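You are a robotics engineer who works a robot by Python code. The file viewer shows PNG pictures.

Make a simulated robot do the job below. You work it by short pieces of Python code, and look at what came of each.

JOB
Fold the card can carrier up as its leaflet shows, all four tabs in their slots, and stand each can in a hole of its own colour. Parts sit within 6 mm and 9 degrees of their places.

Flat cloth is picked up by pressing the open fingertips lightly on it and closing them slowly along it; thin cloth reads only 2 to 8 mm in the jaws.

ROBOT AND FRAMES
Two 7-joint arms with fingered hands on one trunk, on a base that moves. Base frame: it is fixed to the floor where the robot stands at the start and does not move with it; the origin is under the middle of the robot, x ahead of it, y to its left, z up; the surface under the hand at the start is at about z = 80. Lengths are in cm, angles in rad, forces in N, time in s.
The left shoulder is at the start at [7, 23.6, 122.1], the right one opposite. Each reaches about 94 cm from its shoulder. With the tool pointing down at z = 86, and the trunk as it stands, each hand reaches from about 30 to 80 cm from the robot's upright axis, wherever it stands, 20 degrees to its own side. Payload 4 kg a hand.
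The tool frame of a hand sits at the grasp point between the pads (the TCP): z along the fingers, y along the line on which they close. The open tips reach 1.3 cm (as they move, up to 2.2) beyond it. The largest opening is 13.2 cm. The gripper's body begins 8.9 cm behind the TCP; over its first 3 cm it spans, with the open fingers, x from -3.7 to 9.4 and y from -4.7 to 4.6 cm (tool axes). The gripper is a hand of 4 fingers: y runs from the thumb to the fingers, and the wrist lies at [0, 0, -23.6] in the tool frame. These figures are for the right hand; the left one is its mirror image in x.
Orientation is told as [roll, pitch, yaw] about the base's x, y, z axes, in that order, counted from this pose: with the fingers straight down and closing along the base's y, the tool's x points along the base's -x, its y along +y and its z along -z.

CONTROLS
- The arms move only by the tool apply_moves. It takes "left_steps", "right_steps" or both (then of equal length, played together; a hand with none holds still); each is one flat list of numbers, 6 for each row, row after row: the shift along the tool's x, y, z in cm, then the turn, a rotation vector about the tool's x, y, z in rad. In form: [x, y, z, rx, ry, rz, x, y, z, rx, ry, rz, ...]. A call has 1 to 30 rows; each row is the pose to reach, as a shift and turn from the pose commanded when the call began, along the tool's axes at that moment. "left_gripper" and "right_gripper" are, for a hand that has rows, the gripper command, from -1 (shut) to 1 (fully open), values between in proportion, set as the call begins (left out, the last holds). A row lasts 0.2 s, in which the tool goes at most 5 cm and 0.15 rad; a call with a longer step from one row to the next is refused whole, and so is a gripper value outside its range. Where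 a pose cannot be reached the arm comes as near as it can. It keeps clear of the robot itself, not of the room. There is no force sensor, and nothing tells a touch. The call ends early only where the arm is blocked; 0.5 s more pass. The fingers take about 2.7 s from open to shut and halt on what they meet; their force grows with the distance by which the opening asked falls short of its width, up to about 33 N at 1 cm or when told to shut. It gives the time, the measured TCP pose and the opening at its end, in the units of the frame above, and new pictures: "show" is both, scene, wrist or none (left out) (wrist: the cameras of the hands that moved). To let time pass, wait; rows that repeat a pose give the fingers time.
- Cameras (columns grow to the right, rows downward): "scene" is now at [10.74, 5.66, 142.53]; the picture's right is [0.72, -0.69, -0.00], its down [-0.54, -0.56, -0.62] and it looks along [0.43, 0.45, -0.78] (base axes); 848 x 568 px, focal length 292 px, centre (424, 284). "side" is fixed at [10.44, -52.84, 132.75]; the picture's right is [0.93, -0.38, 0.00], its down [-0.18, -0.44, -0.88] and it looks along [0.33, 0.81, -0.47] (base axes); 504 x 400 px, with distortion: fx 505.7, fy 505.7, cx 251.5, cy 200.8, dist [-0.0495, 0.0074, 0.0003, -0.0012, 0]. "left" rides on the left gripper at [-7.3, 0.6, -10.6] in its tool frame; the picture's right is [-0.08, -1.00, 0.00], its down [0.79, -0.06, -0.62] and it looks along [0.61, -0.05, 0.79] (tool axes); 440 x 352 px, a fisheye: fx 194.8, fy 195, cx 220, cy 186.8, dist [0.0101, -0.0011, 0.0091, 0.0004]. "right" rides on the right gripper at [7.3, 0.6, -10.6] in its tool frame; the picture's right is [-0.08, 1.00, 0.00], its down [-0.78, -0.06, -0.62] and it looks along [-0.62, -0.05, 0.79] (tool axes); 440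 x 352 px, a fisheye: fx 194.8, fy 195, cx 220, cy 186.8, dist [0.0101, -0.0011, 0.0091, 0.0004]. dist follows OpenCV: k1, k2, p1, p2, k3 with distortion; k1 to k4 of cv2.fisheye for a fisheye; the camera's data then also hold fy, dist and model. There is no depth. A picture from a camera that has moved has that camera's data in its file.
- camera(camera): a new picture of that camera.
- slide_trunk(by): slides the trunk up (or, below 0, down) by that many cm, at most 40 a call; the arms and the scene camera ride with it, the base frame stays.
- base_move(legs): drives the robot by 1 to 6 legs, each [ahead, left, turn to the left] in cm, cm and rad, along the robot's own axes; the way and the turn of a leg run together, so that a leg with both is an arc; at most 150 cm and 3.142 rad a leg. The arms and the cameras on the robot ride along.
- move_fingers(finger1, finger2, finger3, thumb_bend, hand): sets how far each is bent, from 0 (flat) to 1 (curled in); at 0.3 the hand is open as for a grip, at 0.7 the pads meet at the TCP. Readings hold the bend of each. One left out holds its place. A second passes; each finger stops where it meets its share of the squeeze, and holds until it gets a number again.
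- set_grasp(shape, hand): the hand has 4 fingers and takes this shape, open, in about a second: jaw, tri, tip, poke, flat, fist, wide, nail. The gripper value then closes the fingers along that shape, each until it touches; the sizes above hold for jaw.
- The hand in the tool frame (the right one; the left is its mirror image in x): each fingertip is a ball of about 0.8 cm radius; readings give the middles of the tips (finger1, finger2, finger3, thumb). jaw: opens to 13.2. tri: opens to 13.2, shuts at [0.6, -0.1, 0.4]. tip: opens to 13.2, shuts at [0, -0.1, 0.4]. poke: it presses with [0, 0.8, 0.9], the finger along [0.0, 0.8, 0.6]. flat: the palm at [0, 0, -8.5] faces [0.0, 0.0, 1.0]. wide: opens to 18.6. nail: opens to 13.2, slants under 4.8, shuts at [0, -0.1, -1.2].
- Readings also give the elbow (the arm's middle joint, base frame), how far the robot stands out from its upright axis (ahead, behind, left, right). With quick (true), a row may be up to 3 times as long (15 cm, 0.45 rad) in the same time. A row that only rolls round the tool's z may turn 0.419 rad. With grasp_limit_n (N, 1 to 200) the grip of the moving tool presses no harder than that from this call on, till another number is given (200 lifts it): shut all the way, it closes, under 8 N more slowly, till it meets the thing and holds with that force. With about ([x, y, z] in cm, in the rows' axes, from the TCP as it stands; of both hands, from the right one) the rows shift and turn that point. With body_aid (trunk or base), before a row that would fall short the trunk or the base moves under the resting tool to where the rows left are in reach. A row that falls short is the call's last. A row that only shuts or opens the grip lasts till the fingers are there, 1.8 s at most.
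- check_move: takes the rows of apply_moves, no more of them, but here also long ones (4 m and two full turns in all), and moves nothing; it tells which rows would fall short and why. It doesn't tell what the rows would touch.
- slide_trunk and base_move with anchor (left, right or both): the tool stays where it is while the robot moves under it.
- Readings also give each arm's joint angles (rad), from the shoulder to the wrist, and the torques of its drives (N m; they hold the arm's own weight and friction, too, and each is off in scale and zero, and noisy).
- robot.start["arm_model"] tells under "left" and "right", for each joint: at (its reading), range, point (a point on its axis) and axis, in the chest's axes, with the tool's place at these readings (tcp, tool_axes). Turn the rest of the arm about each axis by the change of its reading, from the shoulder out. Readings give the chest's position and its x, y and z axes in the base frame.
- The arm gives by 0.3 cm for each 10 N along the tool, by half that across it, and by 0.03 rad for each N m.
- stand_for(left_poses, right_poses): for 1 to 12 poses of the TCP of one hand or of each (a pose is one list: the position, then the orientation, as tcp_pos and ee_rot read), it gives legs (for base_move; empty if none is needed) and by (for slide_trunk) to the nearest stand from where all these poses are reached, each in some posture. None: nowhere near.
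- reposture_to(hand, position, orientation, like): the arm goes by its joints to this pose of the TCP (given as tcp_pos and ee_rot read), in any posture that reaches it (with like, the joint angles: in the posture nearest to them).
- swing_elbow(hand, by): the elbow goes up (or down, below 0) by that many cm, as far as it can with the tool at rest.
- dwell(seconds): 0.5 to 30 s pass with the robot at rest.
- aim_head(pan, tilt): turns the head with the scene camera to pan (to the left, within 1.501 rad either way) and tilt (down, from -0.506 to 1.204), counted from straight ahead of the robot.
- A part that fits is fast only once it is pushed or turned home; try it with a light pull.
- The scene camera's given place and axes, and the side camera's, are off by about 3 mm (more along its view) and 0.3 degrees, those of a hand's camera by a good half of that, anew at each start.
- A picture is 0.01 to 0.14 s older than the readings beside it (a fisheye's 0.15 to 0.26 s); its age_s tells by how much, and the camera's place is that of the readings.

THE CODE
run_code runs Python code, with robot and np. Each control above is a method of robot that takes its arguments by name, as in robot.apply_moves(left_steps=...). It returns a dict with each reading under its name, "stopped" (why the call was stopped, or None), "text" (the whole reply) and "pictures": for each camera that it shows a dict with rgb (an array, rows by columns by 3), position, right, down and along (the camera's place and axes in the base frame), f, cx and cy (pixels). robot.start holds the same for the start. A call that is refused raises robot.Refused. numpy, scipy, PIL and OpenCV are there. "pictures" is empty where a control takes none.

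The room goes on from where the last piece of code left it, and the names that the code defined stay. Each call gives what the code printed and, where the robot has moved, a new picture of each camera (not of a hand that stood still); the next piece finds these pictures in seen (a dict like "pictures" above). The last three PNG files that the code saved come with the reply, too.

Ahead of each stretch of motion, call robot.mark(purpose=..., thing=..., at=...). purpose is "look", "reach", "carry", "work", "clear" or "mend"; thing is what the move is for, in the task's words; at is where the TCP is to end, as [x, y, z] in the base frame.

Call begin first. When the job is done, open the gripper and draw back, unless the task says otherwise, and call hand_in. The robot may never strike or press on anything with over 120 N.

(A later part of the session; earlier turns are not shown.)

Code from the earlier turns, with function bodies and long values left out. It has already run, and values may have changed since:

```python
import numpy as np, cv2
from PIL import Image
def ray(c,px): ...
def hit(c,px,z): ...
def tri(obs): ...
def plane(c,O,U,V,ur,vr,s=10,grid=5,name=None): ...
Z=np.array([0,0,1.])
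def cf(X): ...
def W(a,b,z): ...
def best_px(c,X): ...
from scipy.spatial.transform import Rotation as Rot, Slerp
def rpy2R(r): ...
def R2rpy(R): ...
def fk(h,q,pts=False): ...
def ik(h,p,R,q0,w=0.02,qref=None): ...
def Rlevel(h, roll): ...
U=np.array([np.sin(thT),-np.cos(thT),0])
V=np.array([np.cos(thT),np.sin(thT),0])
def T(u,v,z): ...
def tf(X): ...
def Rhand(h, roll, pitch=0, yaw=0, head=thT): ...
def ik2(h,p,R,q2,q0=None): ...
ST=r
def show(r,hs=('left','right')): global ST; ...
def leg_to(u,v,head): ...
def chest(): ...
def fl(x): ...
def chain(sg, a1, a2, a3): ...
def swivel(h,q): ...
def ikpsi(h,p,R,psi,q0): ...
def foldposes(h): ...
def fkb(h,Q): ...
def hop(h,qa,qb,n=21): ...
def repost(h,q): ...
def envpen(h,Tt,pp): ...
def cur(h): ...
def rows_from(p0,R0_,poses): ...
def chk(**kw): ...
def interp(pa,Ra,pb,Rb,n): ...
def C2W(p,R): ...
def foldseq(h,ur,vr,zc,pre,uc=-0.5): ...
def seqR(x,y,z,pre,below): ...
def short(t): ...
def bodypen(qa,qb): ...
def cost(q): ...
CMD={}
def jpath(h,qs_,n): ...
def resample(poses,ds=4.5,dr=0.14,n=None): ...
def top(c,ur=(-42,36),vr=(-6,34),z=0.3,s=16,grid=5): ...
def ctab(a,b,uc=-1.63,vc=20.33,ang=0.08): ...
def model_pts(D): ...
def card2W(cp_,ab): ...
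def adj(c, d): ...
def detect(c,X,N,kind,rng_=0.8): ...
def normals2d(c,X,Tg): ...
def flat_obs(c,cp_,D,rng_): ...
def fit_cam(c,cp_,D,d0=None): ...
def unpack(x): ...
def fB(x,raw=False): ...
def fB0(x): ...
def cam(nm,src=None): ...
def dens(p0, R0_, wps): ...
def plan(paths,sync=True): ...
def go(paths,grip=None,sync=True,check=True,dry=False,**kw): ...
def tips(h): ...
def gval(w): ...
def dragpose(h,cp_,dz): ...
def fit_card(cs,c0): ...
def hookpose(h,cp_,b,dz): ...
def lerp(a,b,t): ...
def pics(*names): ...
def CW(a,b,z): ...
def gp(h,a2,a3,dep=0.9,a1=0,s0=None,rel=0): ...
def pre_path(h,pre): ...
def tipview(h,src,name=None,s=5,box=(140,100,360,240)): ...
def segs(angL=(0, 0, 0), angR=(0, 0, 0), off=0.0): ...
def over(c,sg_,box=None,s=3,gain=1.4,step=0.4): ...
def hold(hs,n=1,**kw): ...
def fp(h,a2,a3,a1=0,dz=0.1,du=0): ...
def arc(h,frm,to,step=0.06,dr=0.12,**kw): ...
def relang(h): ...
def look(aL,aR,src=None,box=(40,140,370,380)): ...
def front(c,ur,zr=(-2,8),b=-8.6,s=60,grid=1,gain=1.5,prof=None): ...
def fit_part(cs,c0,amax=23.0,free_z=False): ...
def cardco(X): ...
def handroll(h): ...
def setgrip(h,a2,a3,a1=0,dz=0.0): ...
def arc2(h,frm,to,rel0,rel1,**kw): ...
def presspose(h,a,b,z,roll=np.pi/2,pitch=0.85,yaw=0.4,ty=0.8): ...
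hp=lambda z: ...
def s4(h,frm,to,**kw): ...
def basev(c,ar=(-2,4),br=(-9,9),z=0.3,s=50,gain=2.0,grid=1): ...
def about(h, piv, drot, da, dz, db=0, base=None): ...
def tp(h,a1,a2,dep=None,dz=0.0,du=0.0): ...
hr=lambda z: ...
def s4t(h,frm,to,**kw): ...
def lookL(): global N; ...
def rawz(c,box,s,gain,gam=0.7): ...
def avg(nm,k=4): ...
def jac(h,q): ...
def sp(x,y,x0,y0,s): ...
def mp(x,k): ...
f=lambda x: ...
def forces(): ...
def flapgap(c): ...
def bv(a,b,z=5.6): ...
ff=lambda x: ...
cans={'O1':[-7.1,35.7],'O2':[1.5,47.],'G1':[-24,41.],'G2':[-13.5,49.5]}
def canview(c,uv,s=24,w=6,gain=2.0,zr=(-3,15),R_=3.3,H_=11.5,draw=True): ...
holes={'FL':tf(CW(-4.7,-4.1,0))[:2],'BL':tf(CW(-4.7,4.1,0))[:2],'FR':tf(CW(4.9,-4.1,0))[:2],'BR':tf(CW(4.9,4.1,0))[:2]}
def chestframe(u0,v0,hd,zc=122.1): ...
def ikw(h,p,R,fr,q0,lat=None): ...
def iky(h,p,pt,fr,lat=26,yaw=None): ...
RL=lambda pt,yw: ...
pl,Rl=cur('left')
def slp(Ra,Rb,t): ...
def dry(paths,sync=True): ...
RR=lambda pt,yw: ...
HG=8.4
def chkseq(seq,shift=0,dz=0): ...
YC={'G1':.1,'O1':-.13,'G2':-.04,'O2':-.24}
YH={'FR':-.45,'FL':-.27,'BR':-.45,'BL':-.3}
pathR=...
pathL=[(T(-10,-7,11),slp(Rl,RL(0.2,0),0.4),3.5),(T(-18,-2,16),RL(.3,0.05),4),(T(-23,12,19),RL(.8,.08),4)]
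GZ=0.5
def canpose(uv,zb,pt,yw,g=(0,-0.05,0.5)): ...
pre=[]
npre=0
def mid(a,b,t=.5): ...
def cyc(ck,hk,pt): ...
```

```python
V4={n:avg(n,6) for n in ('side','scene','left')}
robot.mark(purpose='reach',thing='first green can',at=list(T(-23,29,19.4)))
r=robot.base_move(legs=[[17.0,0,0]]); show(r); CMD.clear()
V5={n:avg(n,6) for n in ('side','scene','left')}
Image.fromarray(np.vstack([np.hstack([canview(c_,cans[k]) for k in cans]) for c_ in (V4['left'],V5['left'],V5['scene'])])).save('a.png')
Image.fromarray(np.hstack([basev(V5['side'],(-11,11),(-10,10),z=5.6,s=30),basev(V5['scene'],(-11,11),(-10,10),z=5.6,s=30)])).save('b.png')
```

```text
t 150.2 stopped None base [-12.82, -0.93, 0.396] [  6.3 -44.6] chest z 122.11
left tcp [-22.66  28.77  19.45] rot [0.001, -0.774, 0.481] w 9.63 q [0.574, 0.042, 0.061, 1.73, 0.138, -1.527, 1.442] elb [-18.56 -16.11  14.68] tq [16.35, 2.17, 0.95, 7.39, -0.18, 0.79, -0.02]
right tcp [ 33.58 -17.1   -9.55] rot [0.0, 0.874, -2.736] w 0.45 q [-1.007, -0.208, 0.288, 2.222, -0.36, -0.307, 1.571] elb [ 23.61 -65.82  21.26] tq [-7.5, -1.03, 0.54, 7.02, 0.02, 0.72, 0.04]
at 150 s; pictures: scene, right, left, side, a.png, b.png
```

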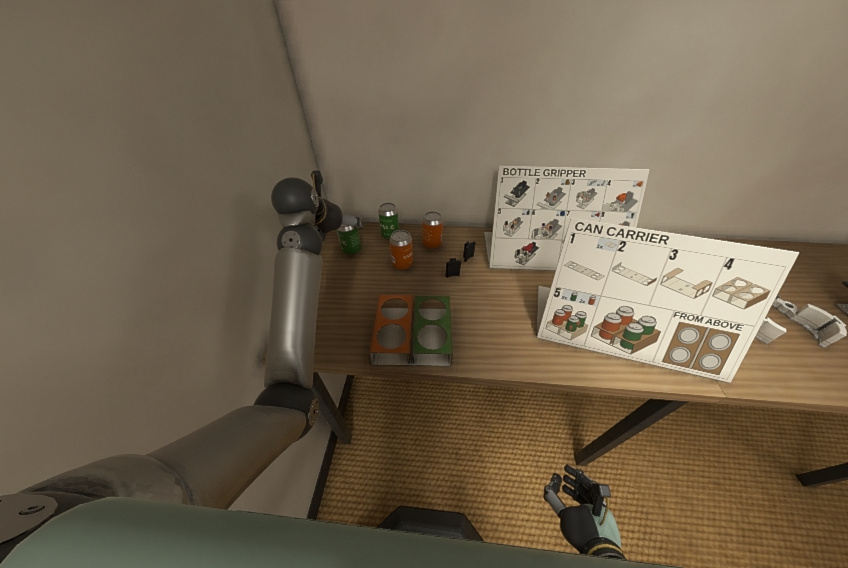

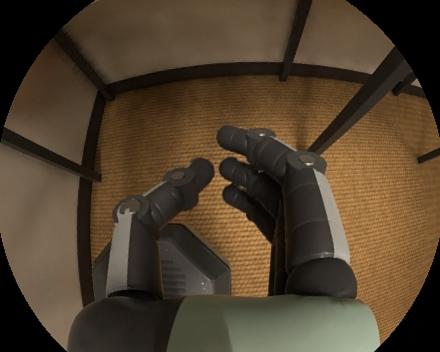

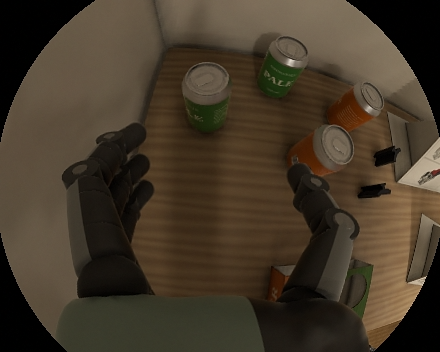

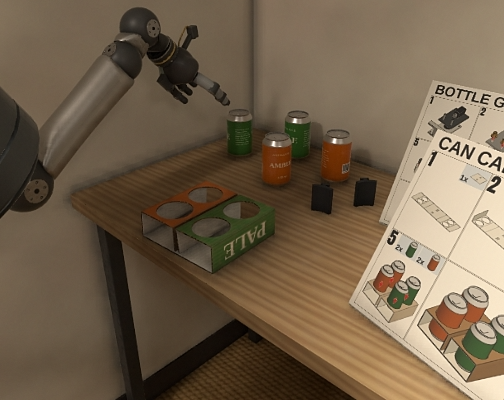

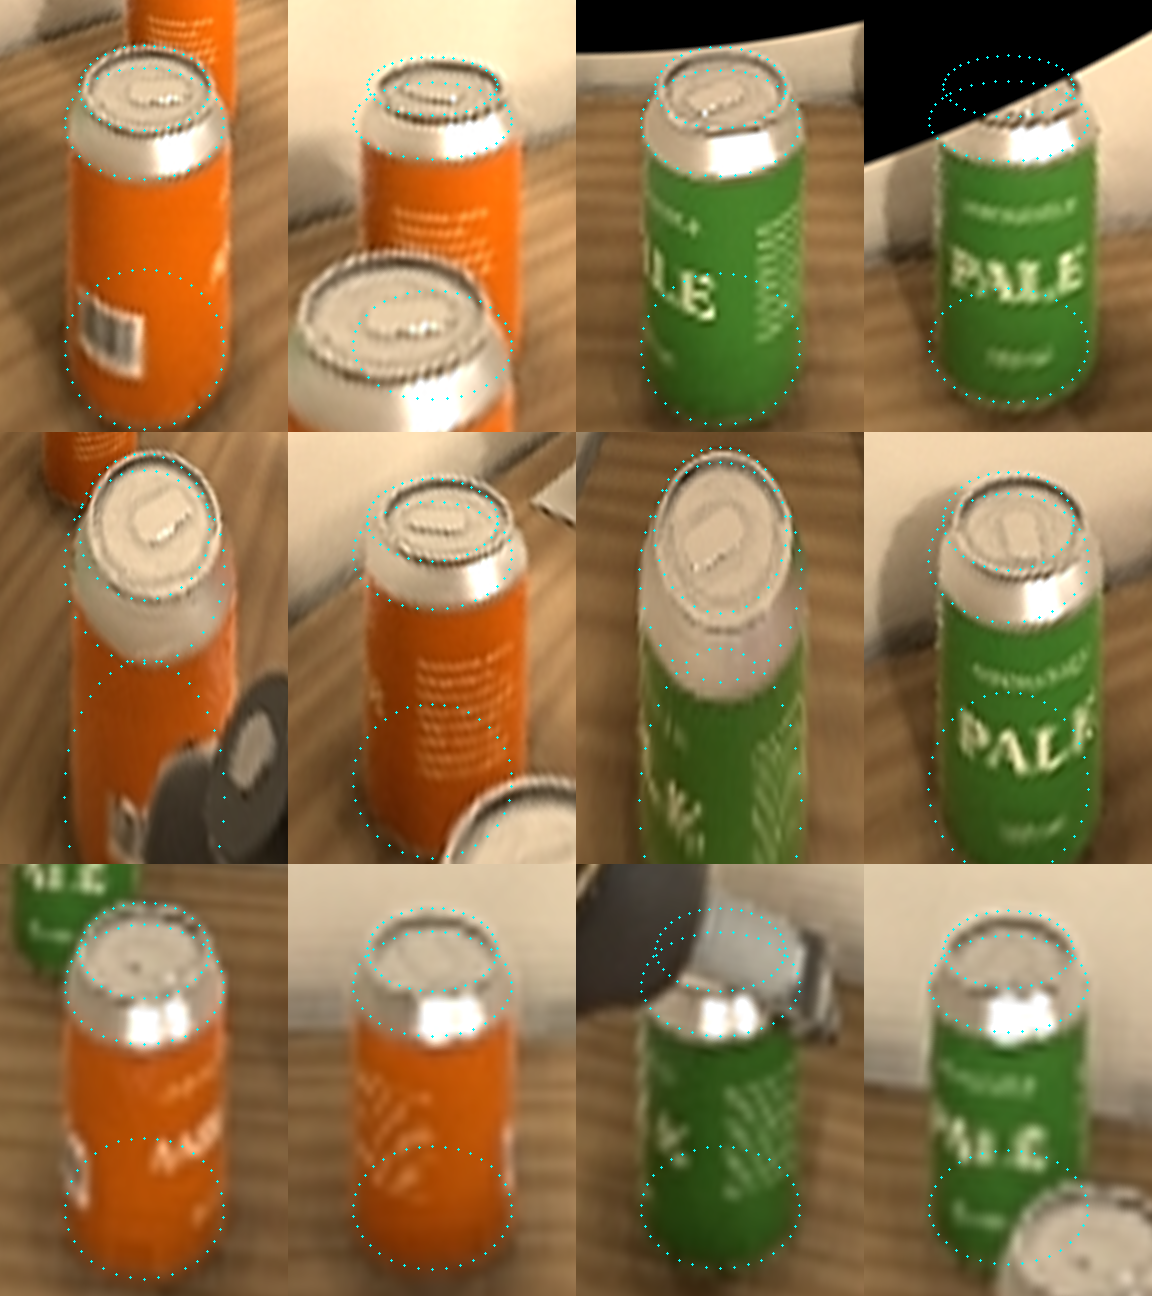

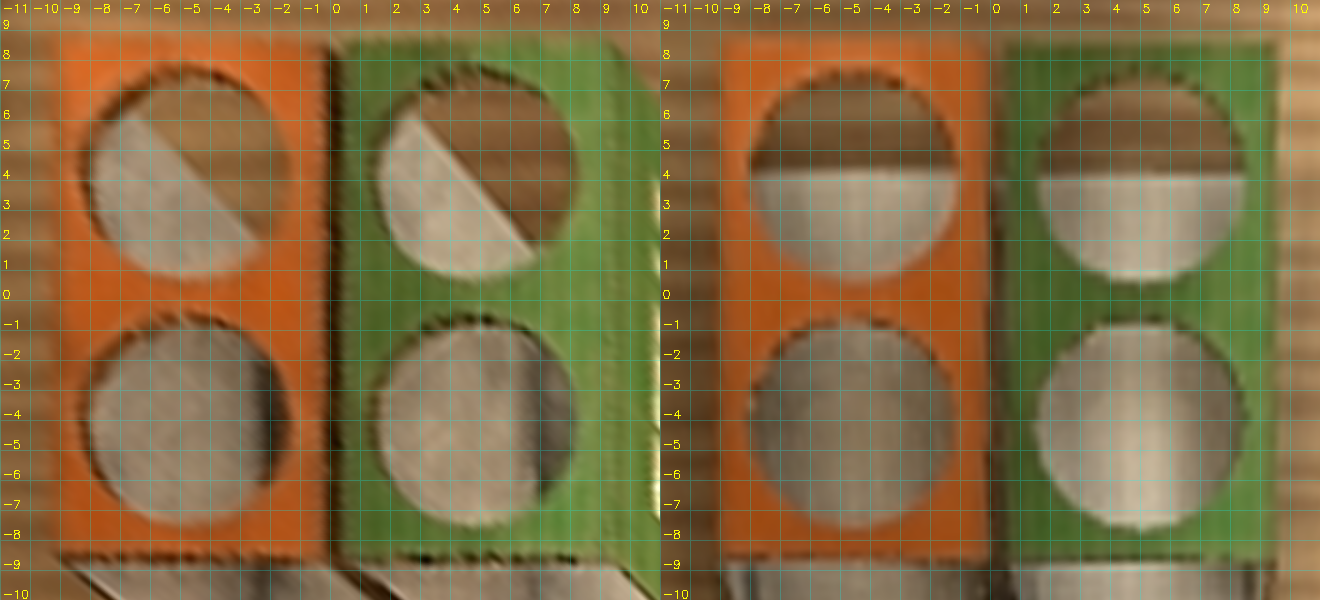

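```python
def pick(ck,pt,via=()):
    p_,R_=canpose(cans[ck],0,pt,YC[ck])
    robot.mark(purpose='reach',thing={'G':'green can','O':'orange can'}[ck[0]],at=list(p_))
    return go({'left':list(via)+[(p_-7*R_[:,2],R_,3.5),(p_-1.5*R_[:,2],R_,2.2),(p_,R_,1.0)]})
def handview(name='a.png',zt=11.5):
    # wrist picture laid on the plane of the can's lid, centred on the grasp point
    c_=avg('left',4); p_,R_=cur('left'); g=tf(p_+R_@np.array([0,-0.05,0.5]))
    c2=dict(c_); c2['rgb']=np.clip(c_['rgb']*2,0,255)
    im=plane(c2,T(g[0],g[1],zt),U,V,(-8,8),(-6,6),60,1); Image.fromarray(im).save(name); print('grasp point',np.round(g,2)); return c_
cans['G1']=cans['G1']+np.array([0.1,-0.05])
pick('G1',0.8)
cH=handview()
```

```text
t 152.0 stopped None base [-12.83, -0.93, 0.396] [  6.3  -44.61] chest z 122.1
left tcp [-25.73  41.92   8.93] rot [0.007, -0.768, 0.495] w 9.74 q [0.853, 0.038, 0.154, 0.932, 0.093, -1.009, 1.405] elb [-18.41  -9.85  21.43] tq [17.6, 0.0, -0.21, 5.38, -0.45, -0.02, 0.18]
   left rows 7 err [-0.15 -0.06  0.17] [-0.003  0.005 -0.006]
grasp point [-25.71  42.27   8.57]
at 152 s; pictures: scene, left, side, a.png
```

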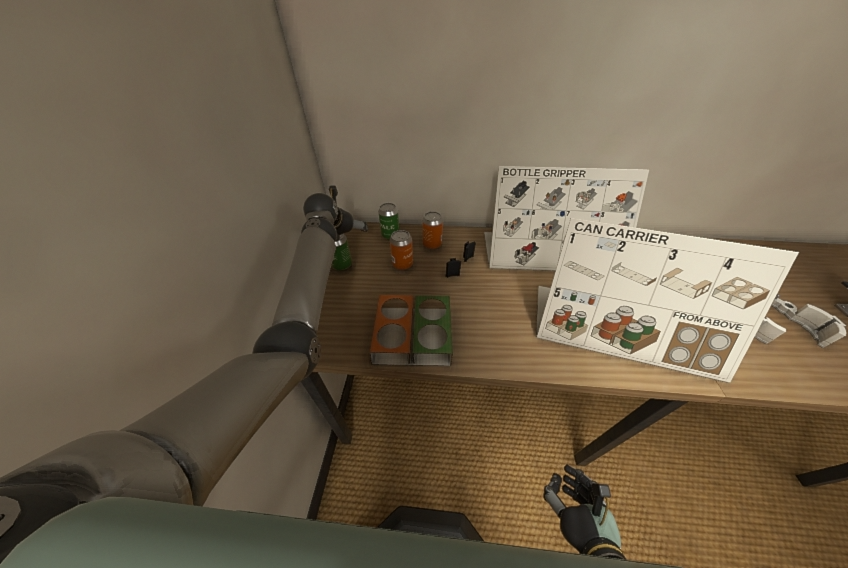

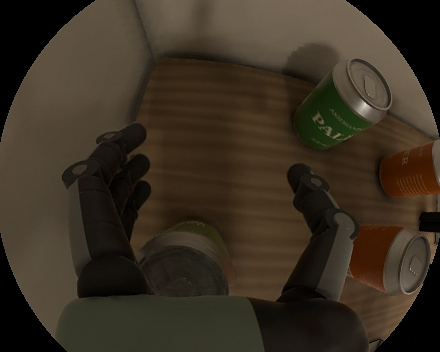

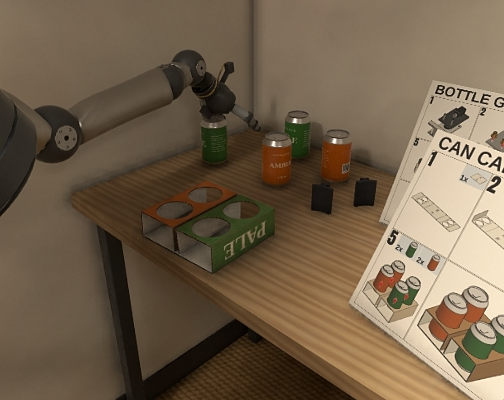

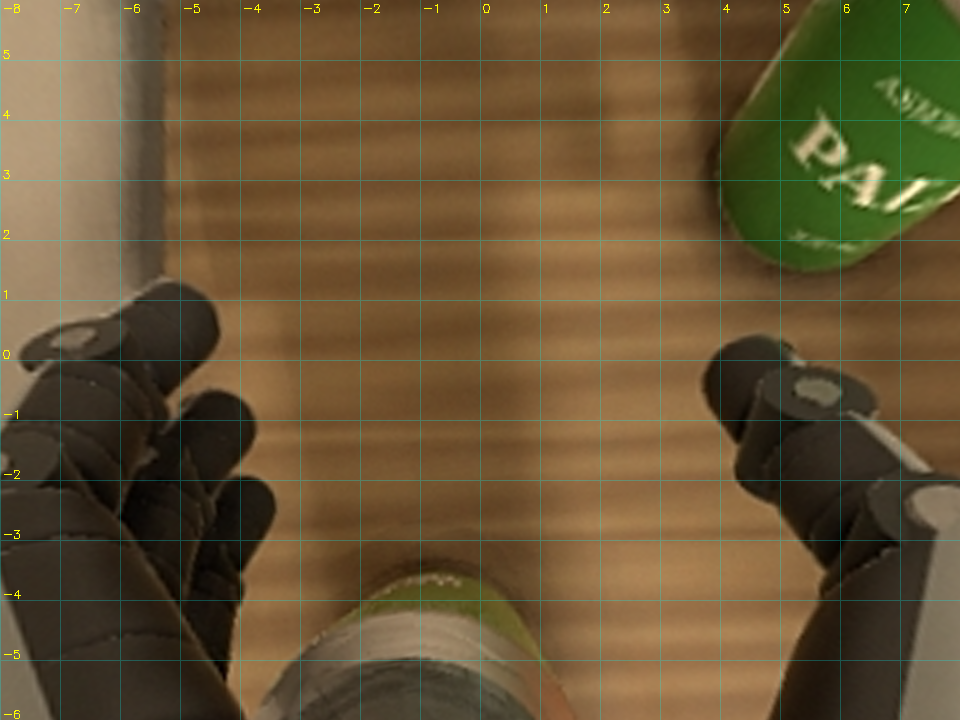

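```python
W1={n:avg(n,6) for n in ('side','scene','left')}
def crop(c_,x0,y0,x1,y1,s,g=2): return cv2.resize(np.clip(np.asarray(c_['rgb'])[y0:y1,x0:x1]*g,0,255).astype(np.uint8),None,fx=s,fy=s,interpolation=cv2.INTER_CUBIC)
Image.fromarray(np.hstack([crop(V5['side'],170,50,280,180,6),crop(W1['side'],170,50,280,180,6)])).save('a.png')
Image.fromarray(np.hstack([crop(V5['scene'],295,180,405,290,6),crop(W1['scene'],295,180,405,290,6)])).save('b.png')
Image.fromarray(crop(W1['left'],60,110,380,320,4,3)).save('c.png')
print(tf(tips('left')),ST['left_bend'])
```

```text
[[-31.65  43.47  10.17]
 [-31.41  41.75   8.66]
 [-31.41  40.1    7.04]
 [-19.92  42.73   8.63]] [0.41, 0.41, 0.39, 0.41]
at 152 s; pictures: a.png, b.png, c.png
```

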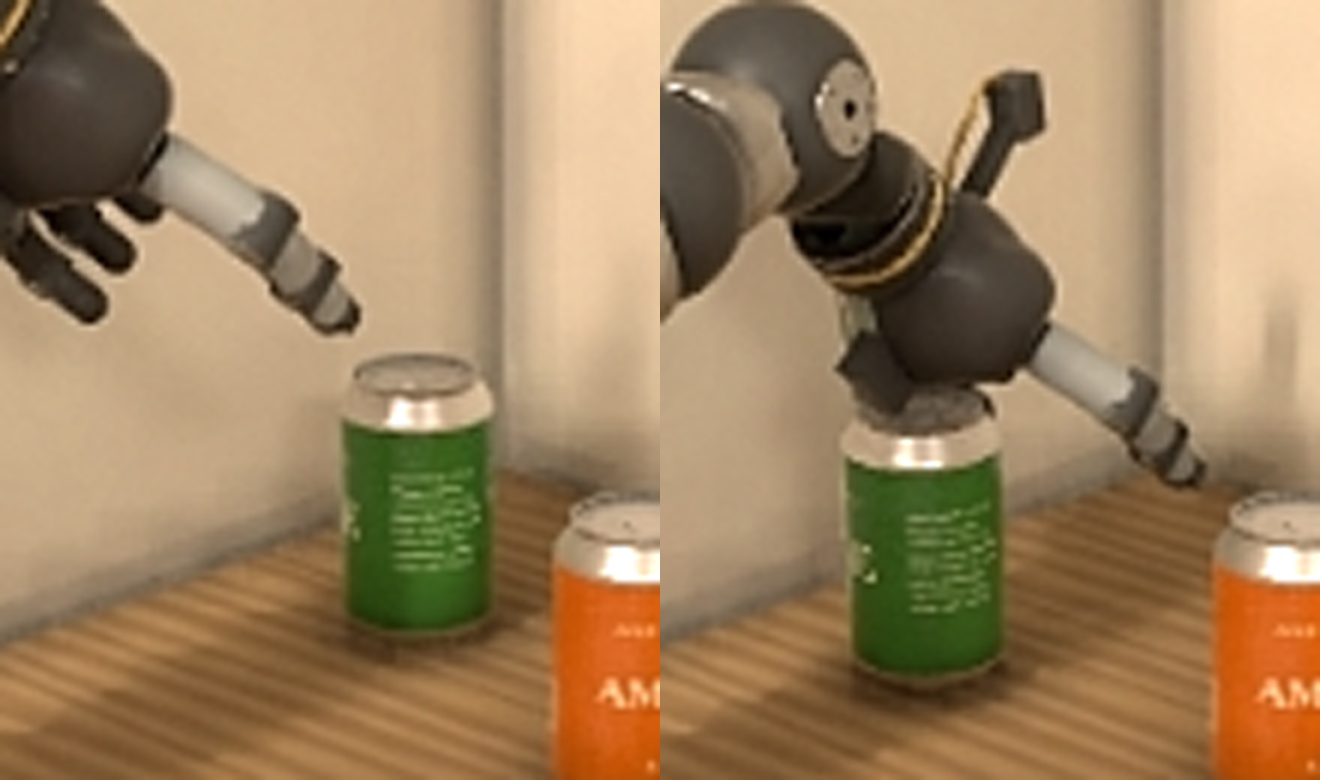

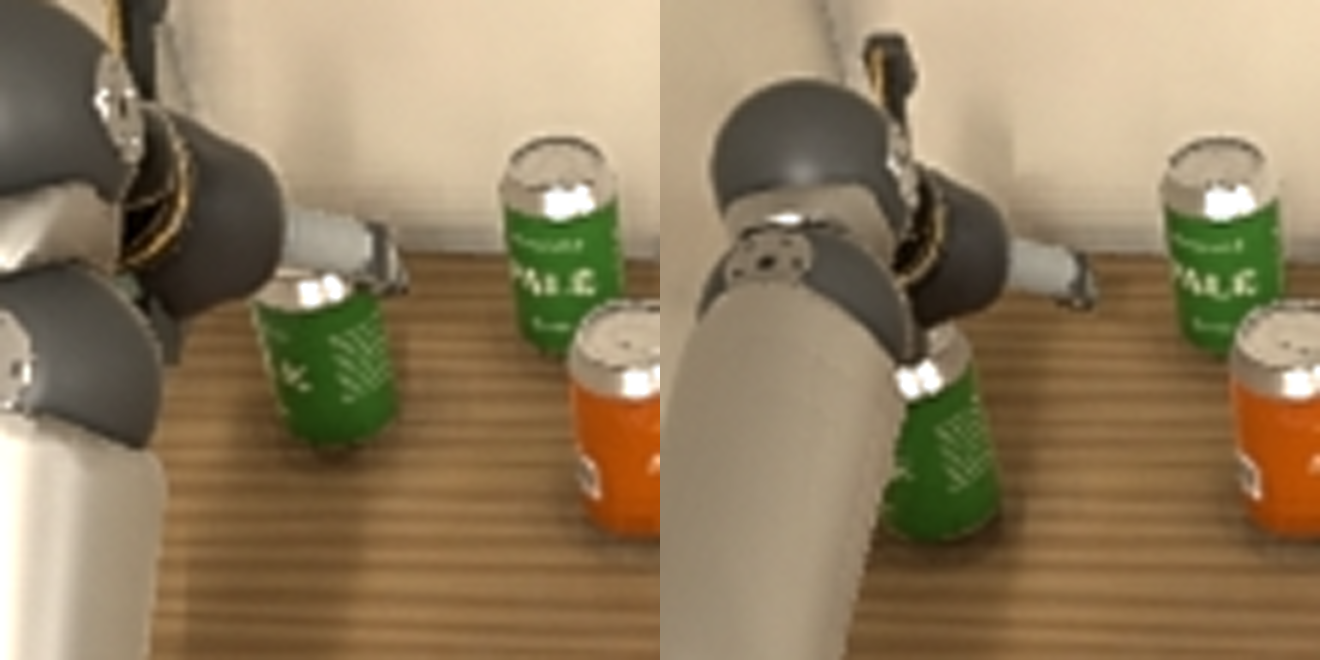

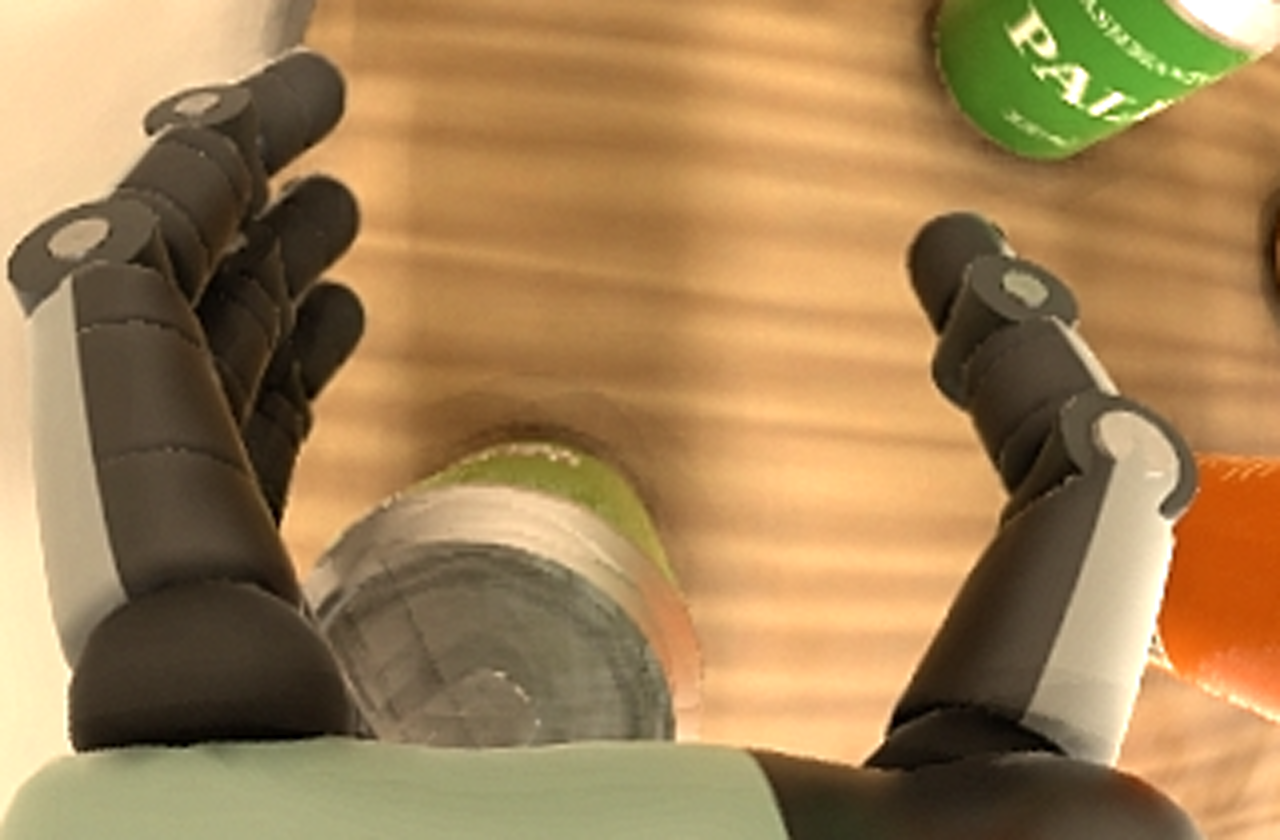

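```python
cans['G1']=np.array([-26.9,35.0])
Image.fromarray(np.vstack([np.hstack([canview(c_,cans[k]) for k in cans]) for c_ in (W1['side'],W1['scene'])])).save('a.png')
c2=dict(W1['left']); c2['rgb']=np.clip(c2['rgb']*3,0,255)
Image.fromarray(plane(c2,T(0,0,11.5),U,V,(-33,-21),(31,41),80,1)).save('b.png')
Image.fromarray(np.hstack([canview(W1['side'],cans['G1'],s=50,w=8,zr=(4,20)),basev(W1['scene'],(-11,11),(-10,10),z=5.6,s=40)[:800,:]])).save('c.png')
```

```text
at 152 s; pictures: a.png, b.png, c.png
```

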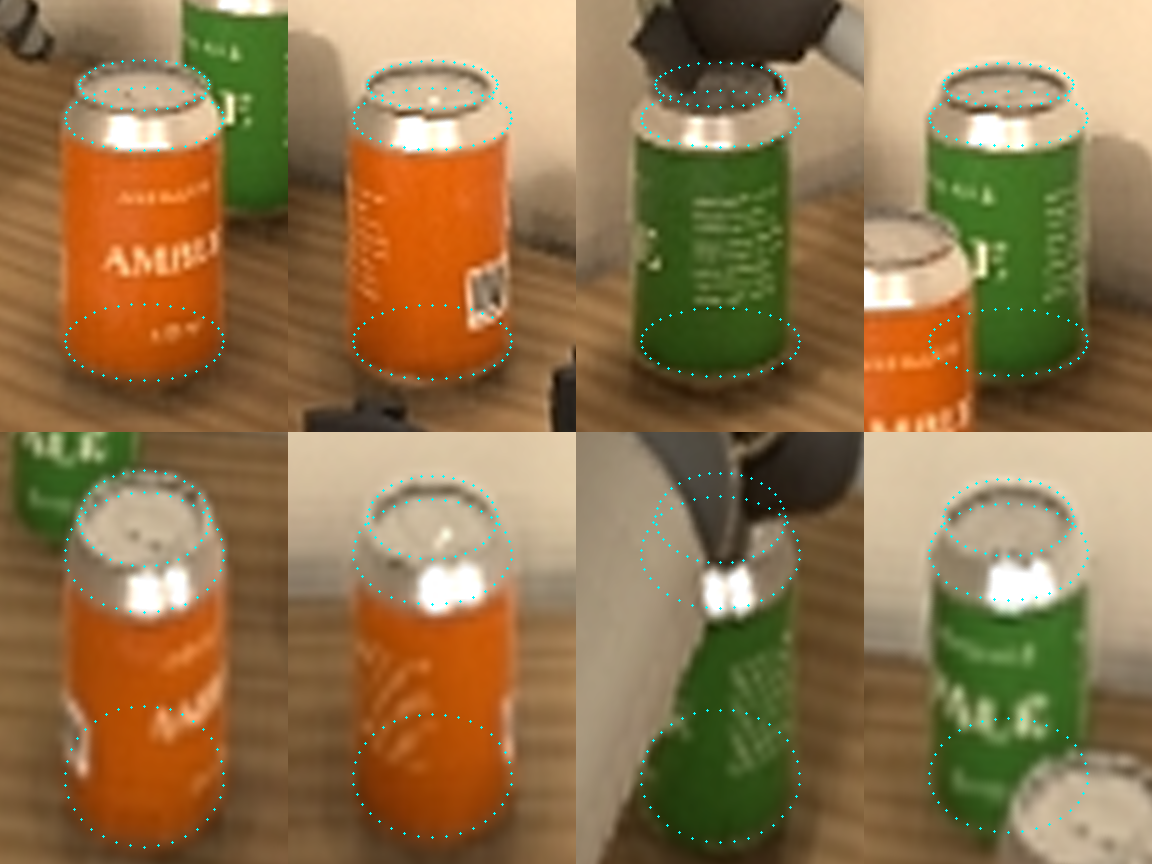

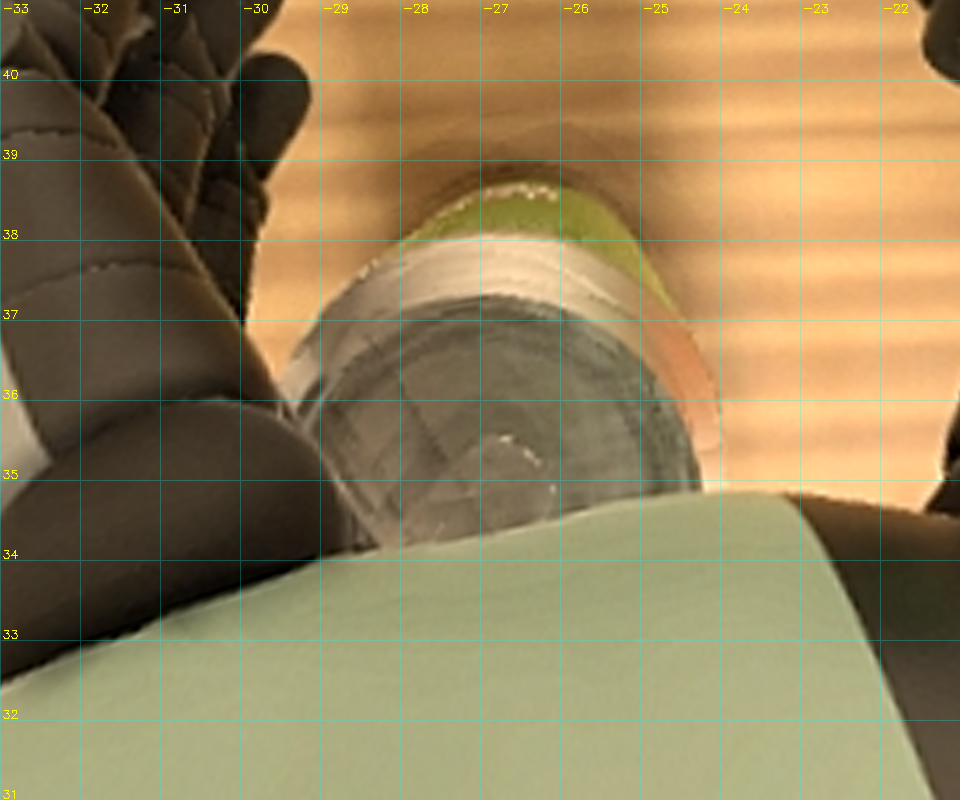

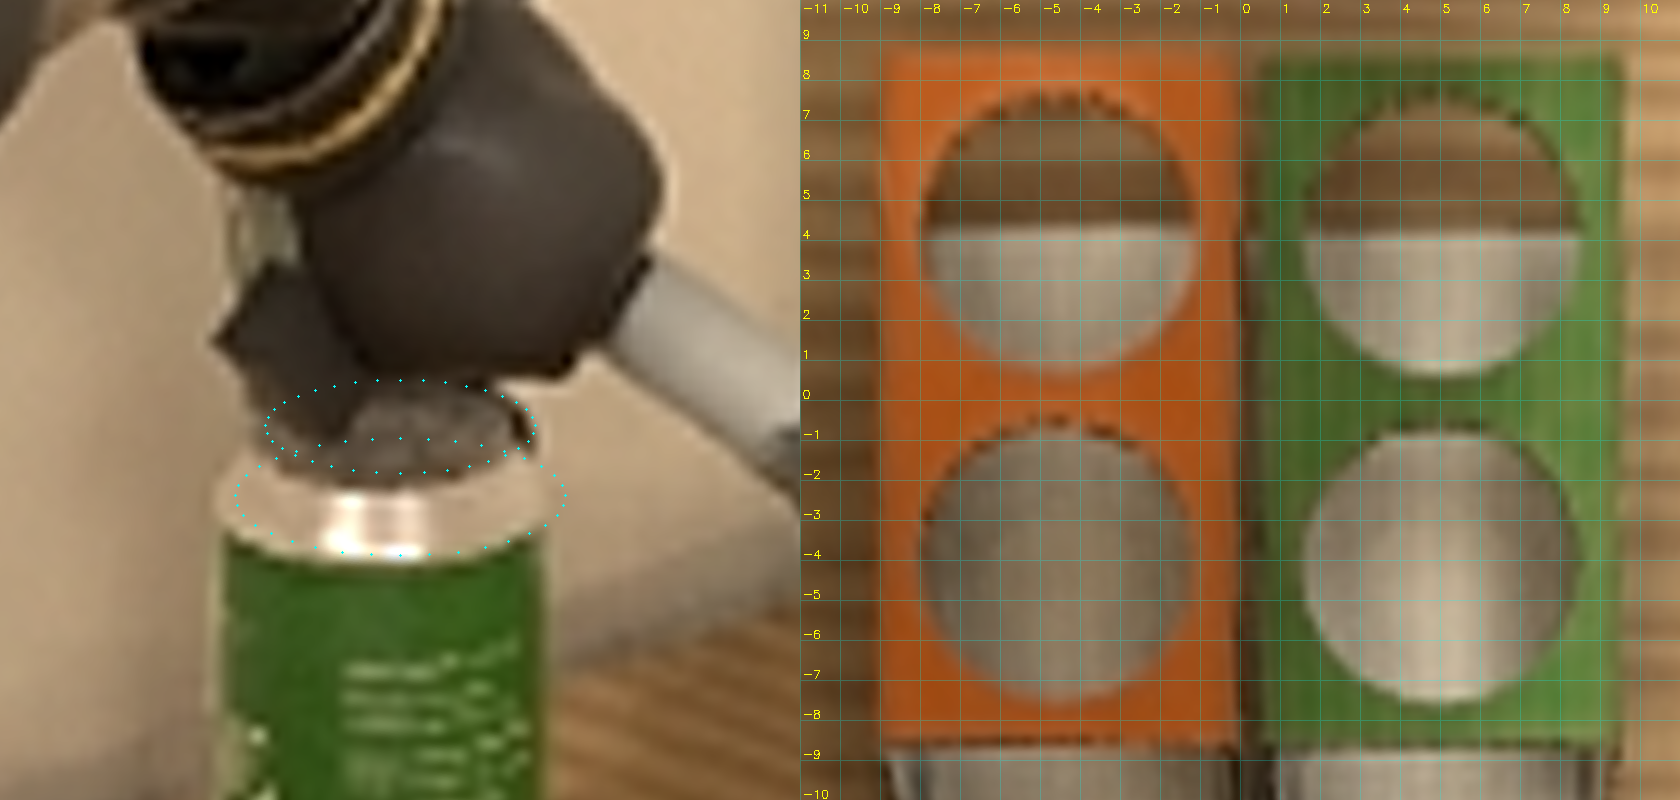

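```python
cans['G1']=np.array([-26.95,34.65]); YC['G1']=0.12
p_,R_=canpose(cans['G1'],0,0.8,YC['G1']); pn,Rn=cur('left')
robot.mark(purpose='mend',thing='green can, at its new place',at=list(p_))
go({'left':[(pn+2.0*Z-0.5*U-0.3*V,Rn,1.2),(p_+3.0*Z+2*V,R_,2.2),(p_+1.5*Z,R_,1.4),(p_,R_,0.9)]})
cH=handview()
```

```text
t 154.0 stopped None base [-12.83, -0.93, 0.396] [  6.3  -44.61] chest z 122.1
left tcp [-26.62  34.21   8.36] rot [-0.01, -0.774, 0.542] w 9.81 q [0.592, 0.019, 0.173, 1.37, 0.105, -1.178, 1.41] elb [-17.67 -16.09  14.96] tq [17.57, 2.06, 0.39, 8.64, -0.33, 0.86, -0.05]
   left rows 8 err [ 0.34 -0.09 -0.4 ] [ 0.004 -0.007  0.009]
grasp point [-26.61  34.57   8.  ]
at 154 s; pictures: scene, left, side, a.png
```

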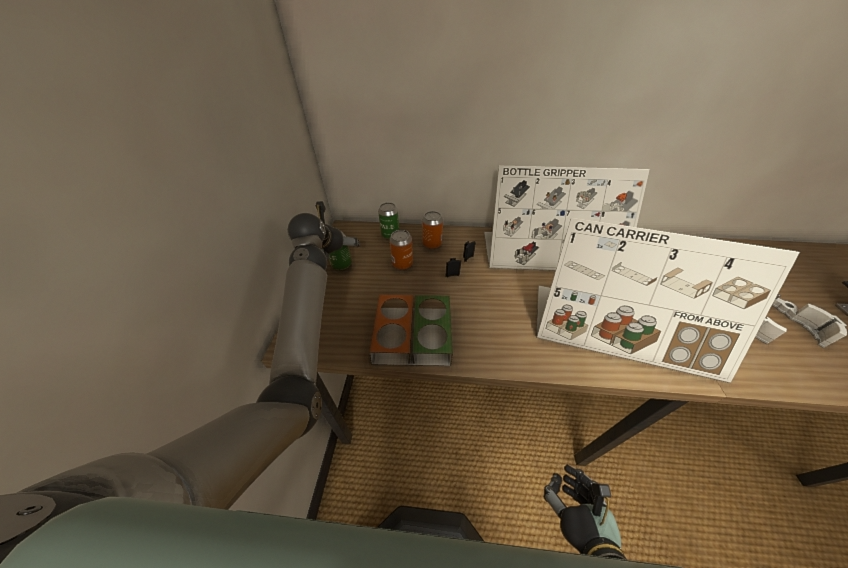

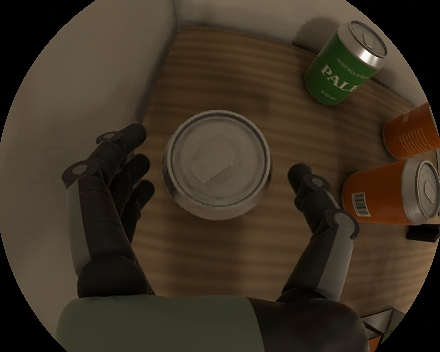

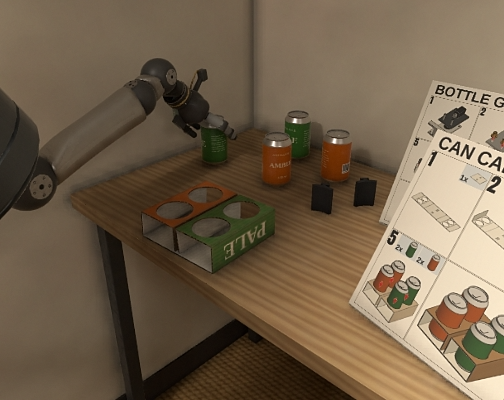

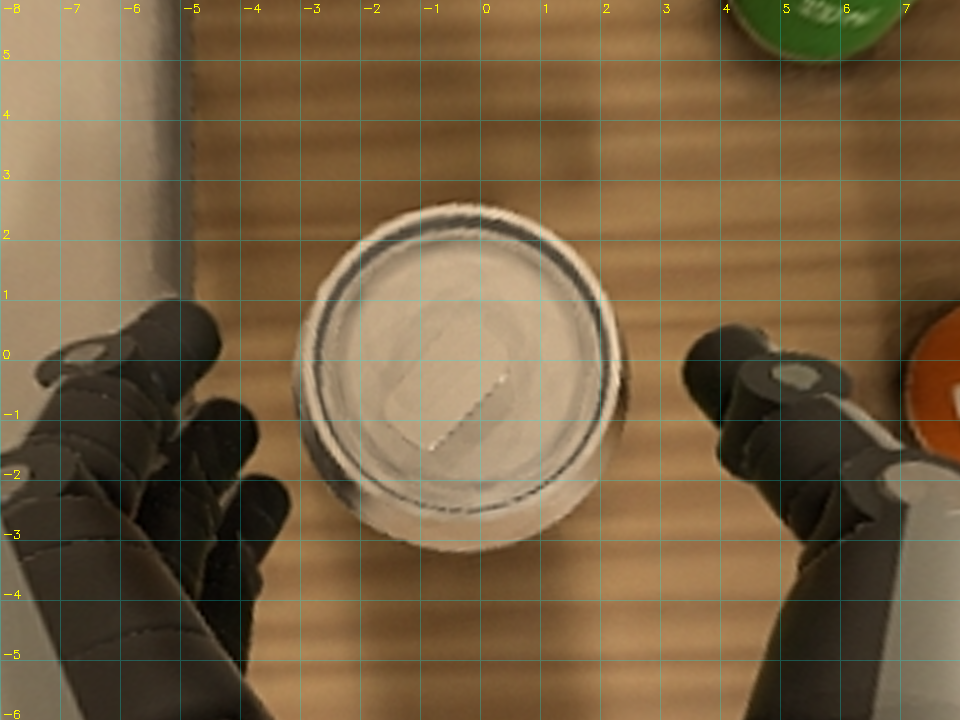

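```python
bl=CMD['left']
robot.mark(purpose='reach',thing='green can',at=list(bl[0]+0.2*Z))
go({'left':[(bl[0]+0.2*Z-0.15*U,bl[1],0.5)]},sync=False,grip={'left':gval(8.6)})
hold(('left',),1,left_gripper=-1.0,grasp_limit_n=22)
cH=handview(); print(ST['left_fingertips'],tf(tips('left')))
Image.fromarray(canview(avg('side',4),cans['G1'],s=50,w=8,zr=(-2,16))).save('b.png')
```

```text
t 154.7 stopped None base [-12.83, -0.93, 0.396] [  6.3  -44.61] chest z 122.1
left tcp [-26.75  34.28   8.57] rot [-0.01, -0.774, 0.542] w 9.19 q [0.592, 0.019, 0.176, 1.374, 0.103, -1.183, 1.408] elb [-18.1  -16.13  15.  ] tq [18.63, 3.05, 0.13, 8.31, -0.34, 0.8, -0.04]
   left rows 1 err [ 0.36 -0.02 -0.39] [ 0.004 -0.007  0.009]
t 157.0 stopped None base [-12.82, -0.93, 0.396] [  6.3 -44.6] chest z 122.1
left tcp [-26.74  34.3    8.53] rot [-0.008, -0.774, 0.54] w 5.64 q [0.593, 0.021, 0.175, 1.374, 0.105, -1.183, 1.408] elb [-18.1  -16.13  15.  ] tq [18.92, 2.72, 0.06, 8.56, -0.22, 0.73, 0.02]
grasp point [-26.73  34.65   8.17]
[[-2.32, 3.42, 0.63], [-0.08, 3.8, 0.54], [2.28, 3.37, 0.51], [-0.03, -3.91, 0.37]] [[-30.4   35.94   9.68]
 [-30.56  34.24   8.18]
 [-29.91  32.6    6.55]
 [-22.89  35.07   8.31]]
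at 157 s; pictures: scene, left, side, a.png, b.png
```

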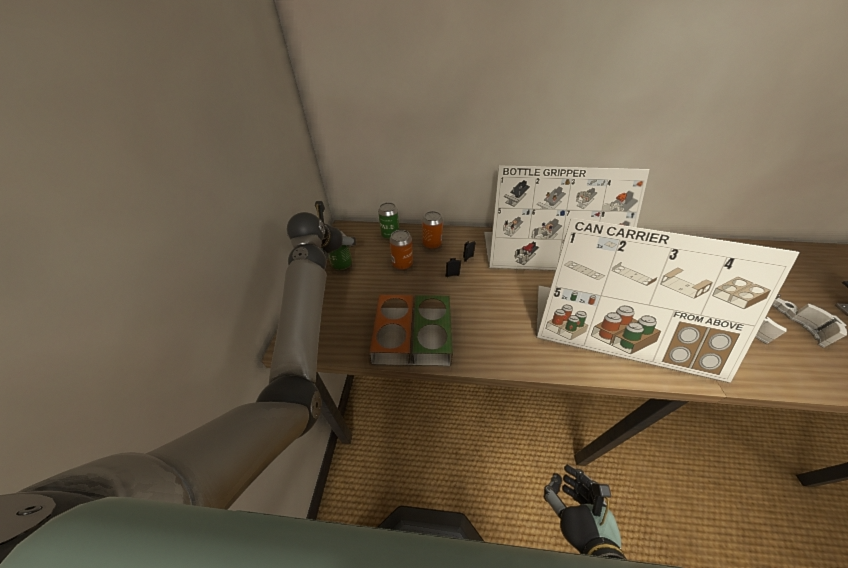

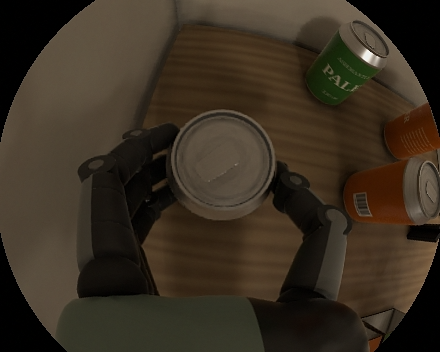

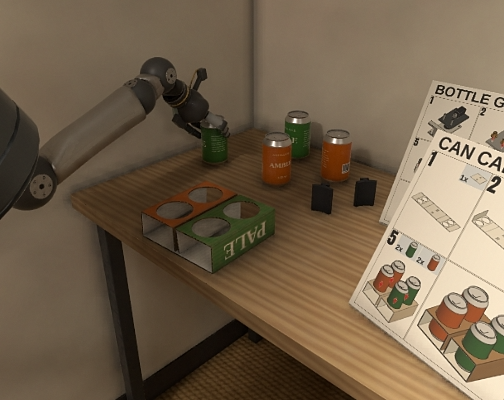

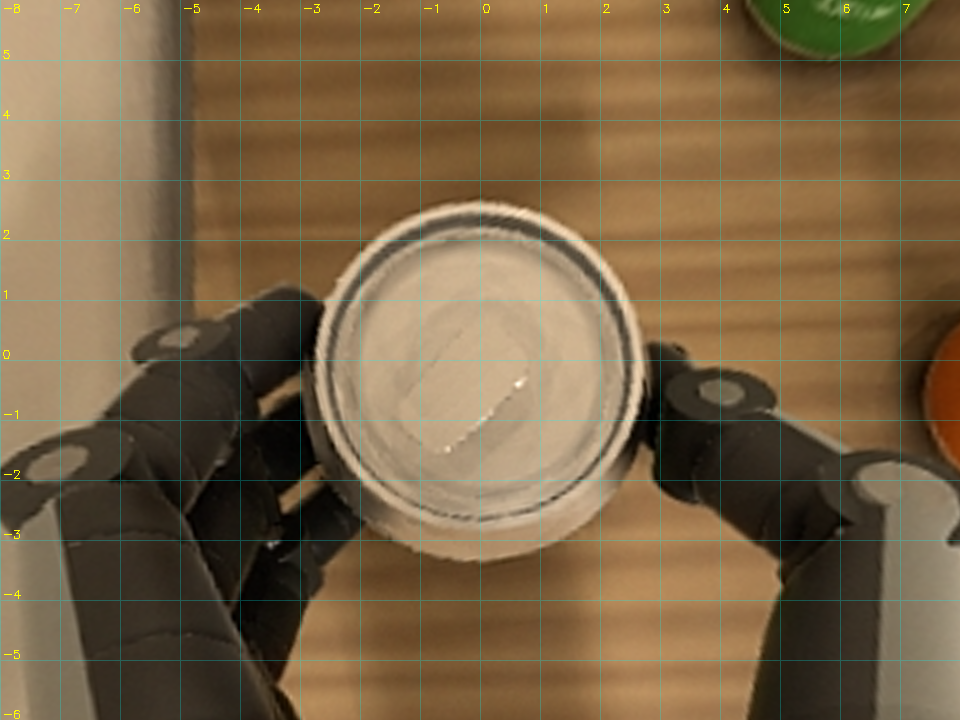

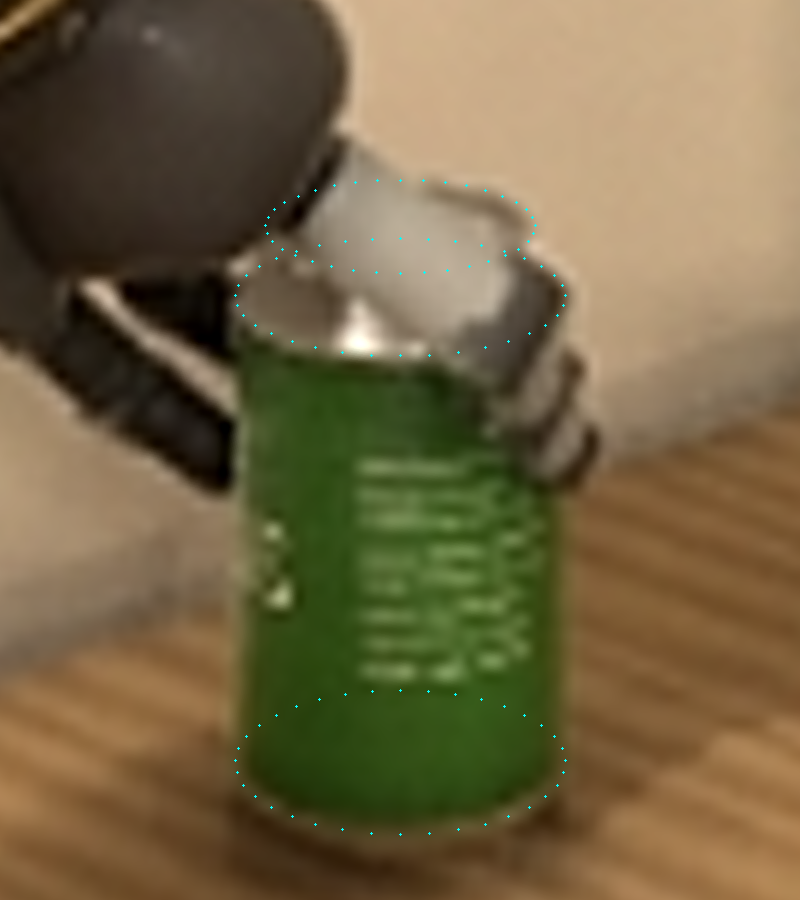

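```python
HOLD={}
def record(ck,off=(0,0)):
    p_,R_=cur('left'); g=tf(p_+R_@np.array([0,-0.05,0.5])); C=T(g[0]+off[0],g[1]+off[1],0)
    HOLD.update(R=R_,c=R_.T@(C-p_),ax=R_.T@Z,yaw=YC[ck],uv=tf(C)[:2])
def heldpose(uv,zb,yaw):
    R_=Rot.from_euler('z',yaw-HOLD['yaw']).as_matrix()@HOLD['R']; return T(uv[0],uv[1],zb)-R_@HOLD['c'],R_
def canbottom():
    p_,R_=cur('left'); return p_+R_@HOLD['c'],R_@HOLD['ax']
def carry(ck,hk,via=(),zb=7.4):
    uv=HOLD['uv']; y0=HOLD['yaw']; y1=YH[hk]; h=holes[hk]; d=(h-uv)/np.linalg.norm(h-uv)
    pts=[(uv,1.5,y0,1.2),(uv+3*d,6.0,y0,3.0)]+[(np.array(w_),8.5,(y0+y1)/2,4.2) for w_ in (via or [(uv+h)/2])]+[(h-3*d,zb+0.7,y1+0.1*(y0-y1),4.0),(h,zb,y1,1.3)]
    path=[(*heldpose(a_,z_,y_),ds_) for a_,z_,y_,ds_ in pts]
    robot.mark(purpose='carry',thing={'G':'green can','O':'orange can'}[ck[0]]+' to its hole',at=list(heldpose(h,0.3,y1)[0]))
    return go({'left':path})
def holeview(hk):
    global cH
    cH=avg('left',5); cs_=avg('side',4); B,ax=canbottom()
    print('can bottom (card)',np.round(cardco(B),2),'tilt',np.round(ax@np.c_[U,V],3),'hole',np.round(cardco(T(*holes[hk],0))[:2],2))
    Image.fromarray(basev(cH,(-11,11),(-10,10),z=5.6,s=50,gain=2.3)).save('a.png')
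    p_,R_=cur('left'); top_=B+11.5*ax; c2=dict(cH); c2['rgb']=np.clip(cH['rgb']*2,0,255)
    lid=plane(c2,top_,U,V,(-4,4),(-4,4),60,1)
    c3=dict(cs_); ov=canview(dict(c3),tf(B)[:2],s=32,w=7.5,zr=(0,15),draw=False)
    Image.fromarray(np.hstack([lid,ov])).save('b.png')
record('G1',(0,-0.05))
carry('G1','FR')
holeview('FR')
```

```text
t 160.5 stopped None base [-12.83, -0.93, 0.396] [  6.3  -44.61] chest z 122.08
left tcp [ 3.48  5.86 16.17] rot [-0.008, -0.777, -0.033] w 5.6 q [0.068, -0.066, -0.407, 2.349, -0.017, -1.66, 1.552] elb [-13.55 -33.05   7.7 ] tq [8.37, -4.54, 0.9, 7.66, -0.04, 1.37, -0.07]
   left rows 15 err [-0.31 -0.08  0.24] [ 0.003 -0.001 -0.003]
can bottom (card) [ 4.6  -4.12  7.64] tilt [-0.001 -0.003] hole [ 4.9 -4.1]
at 160 s; pictures: scene, left, side, a.png, b.png
```

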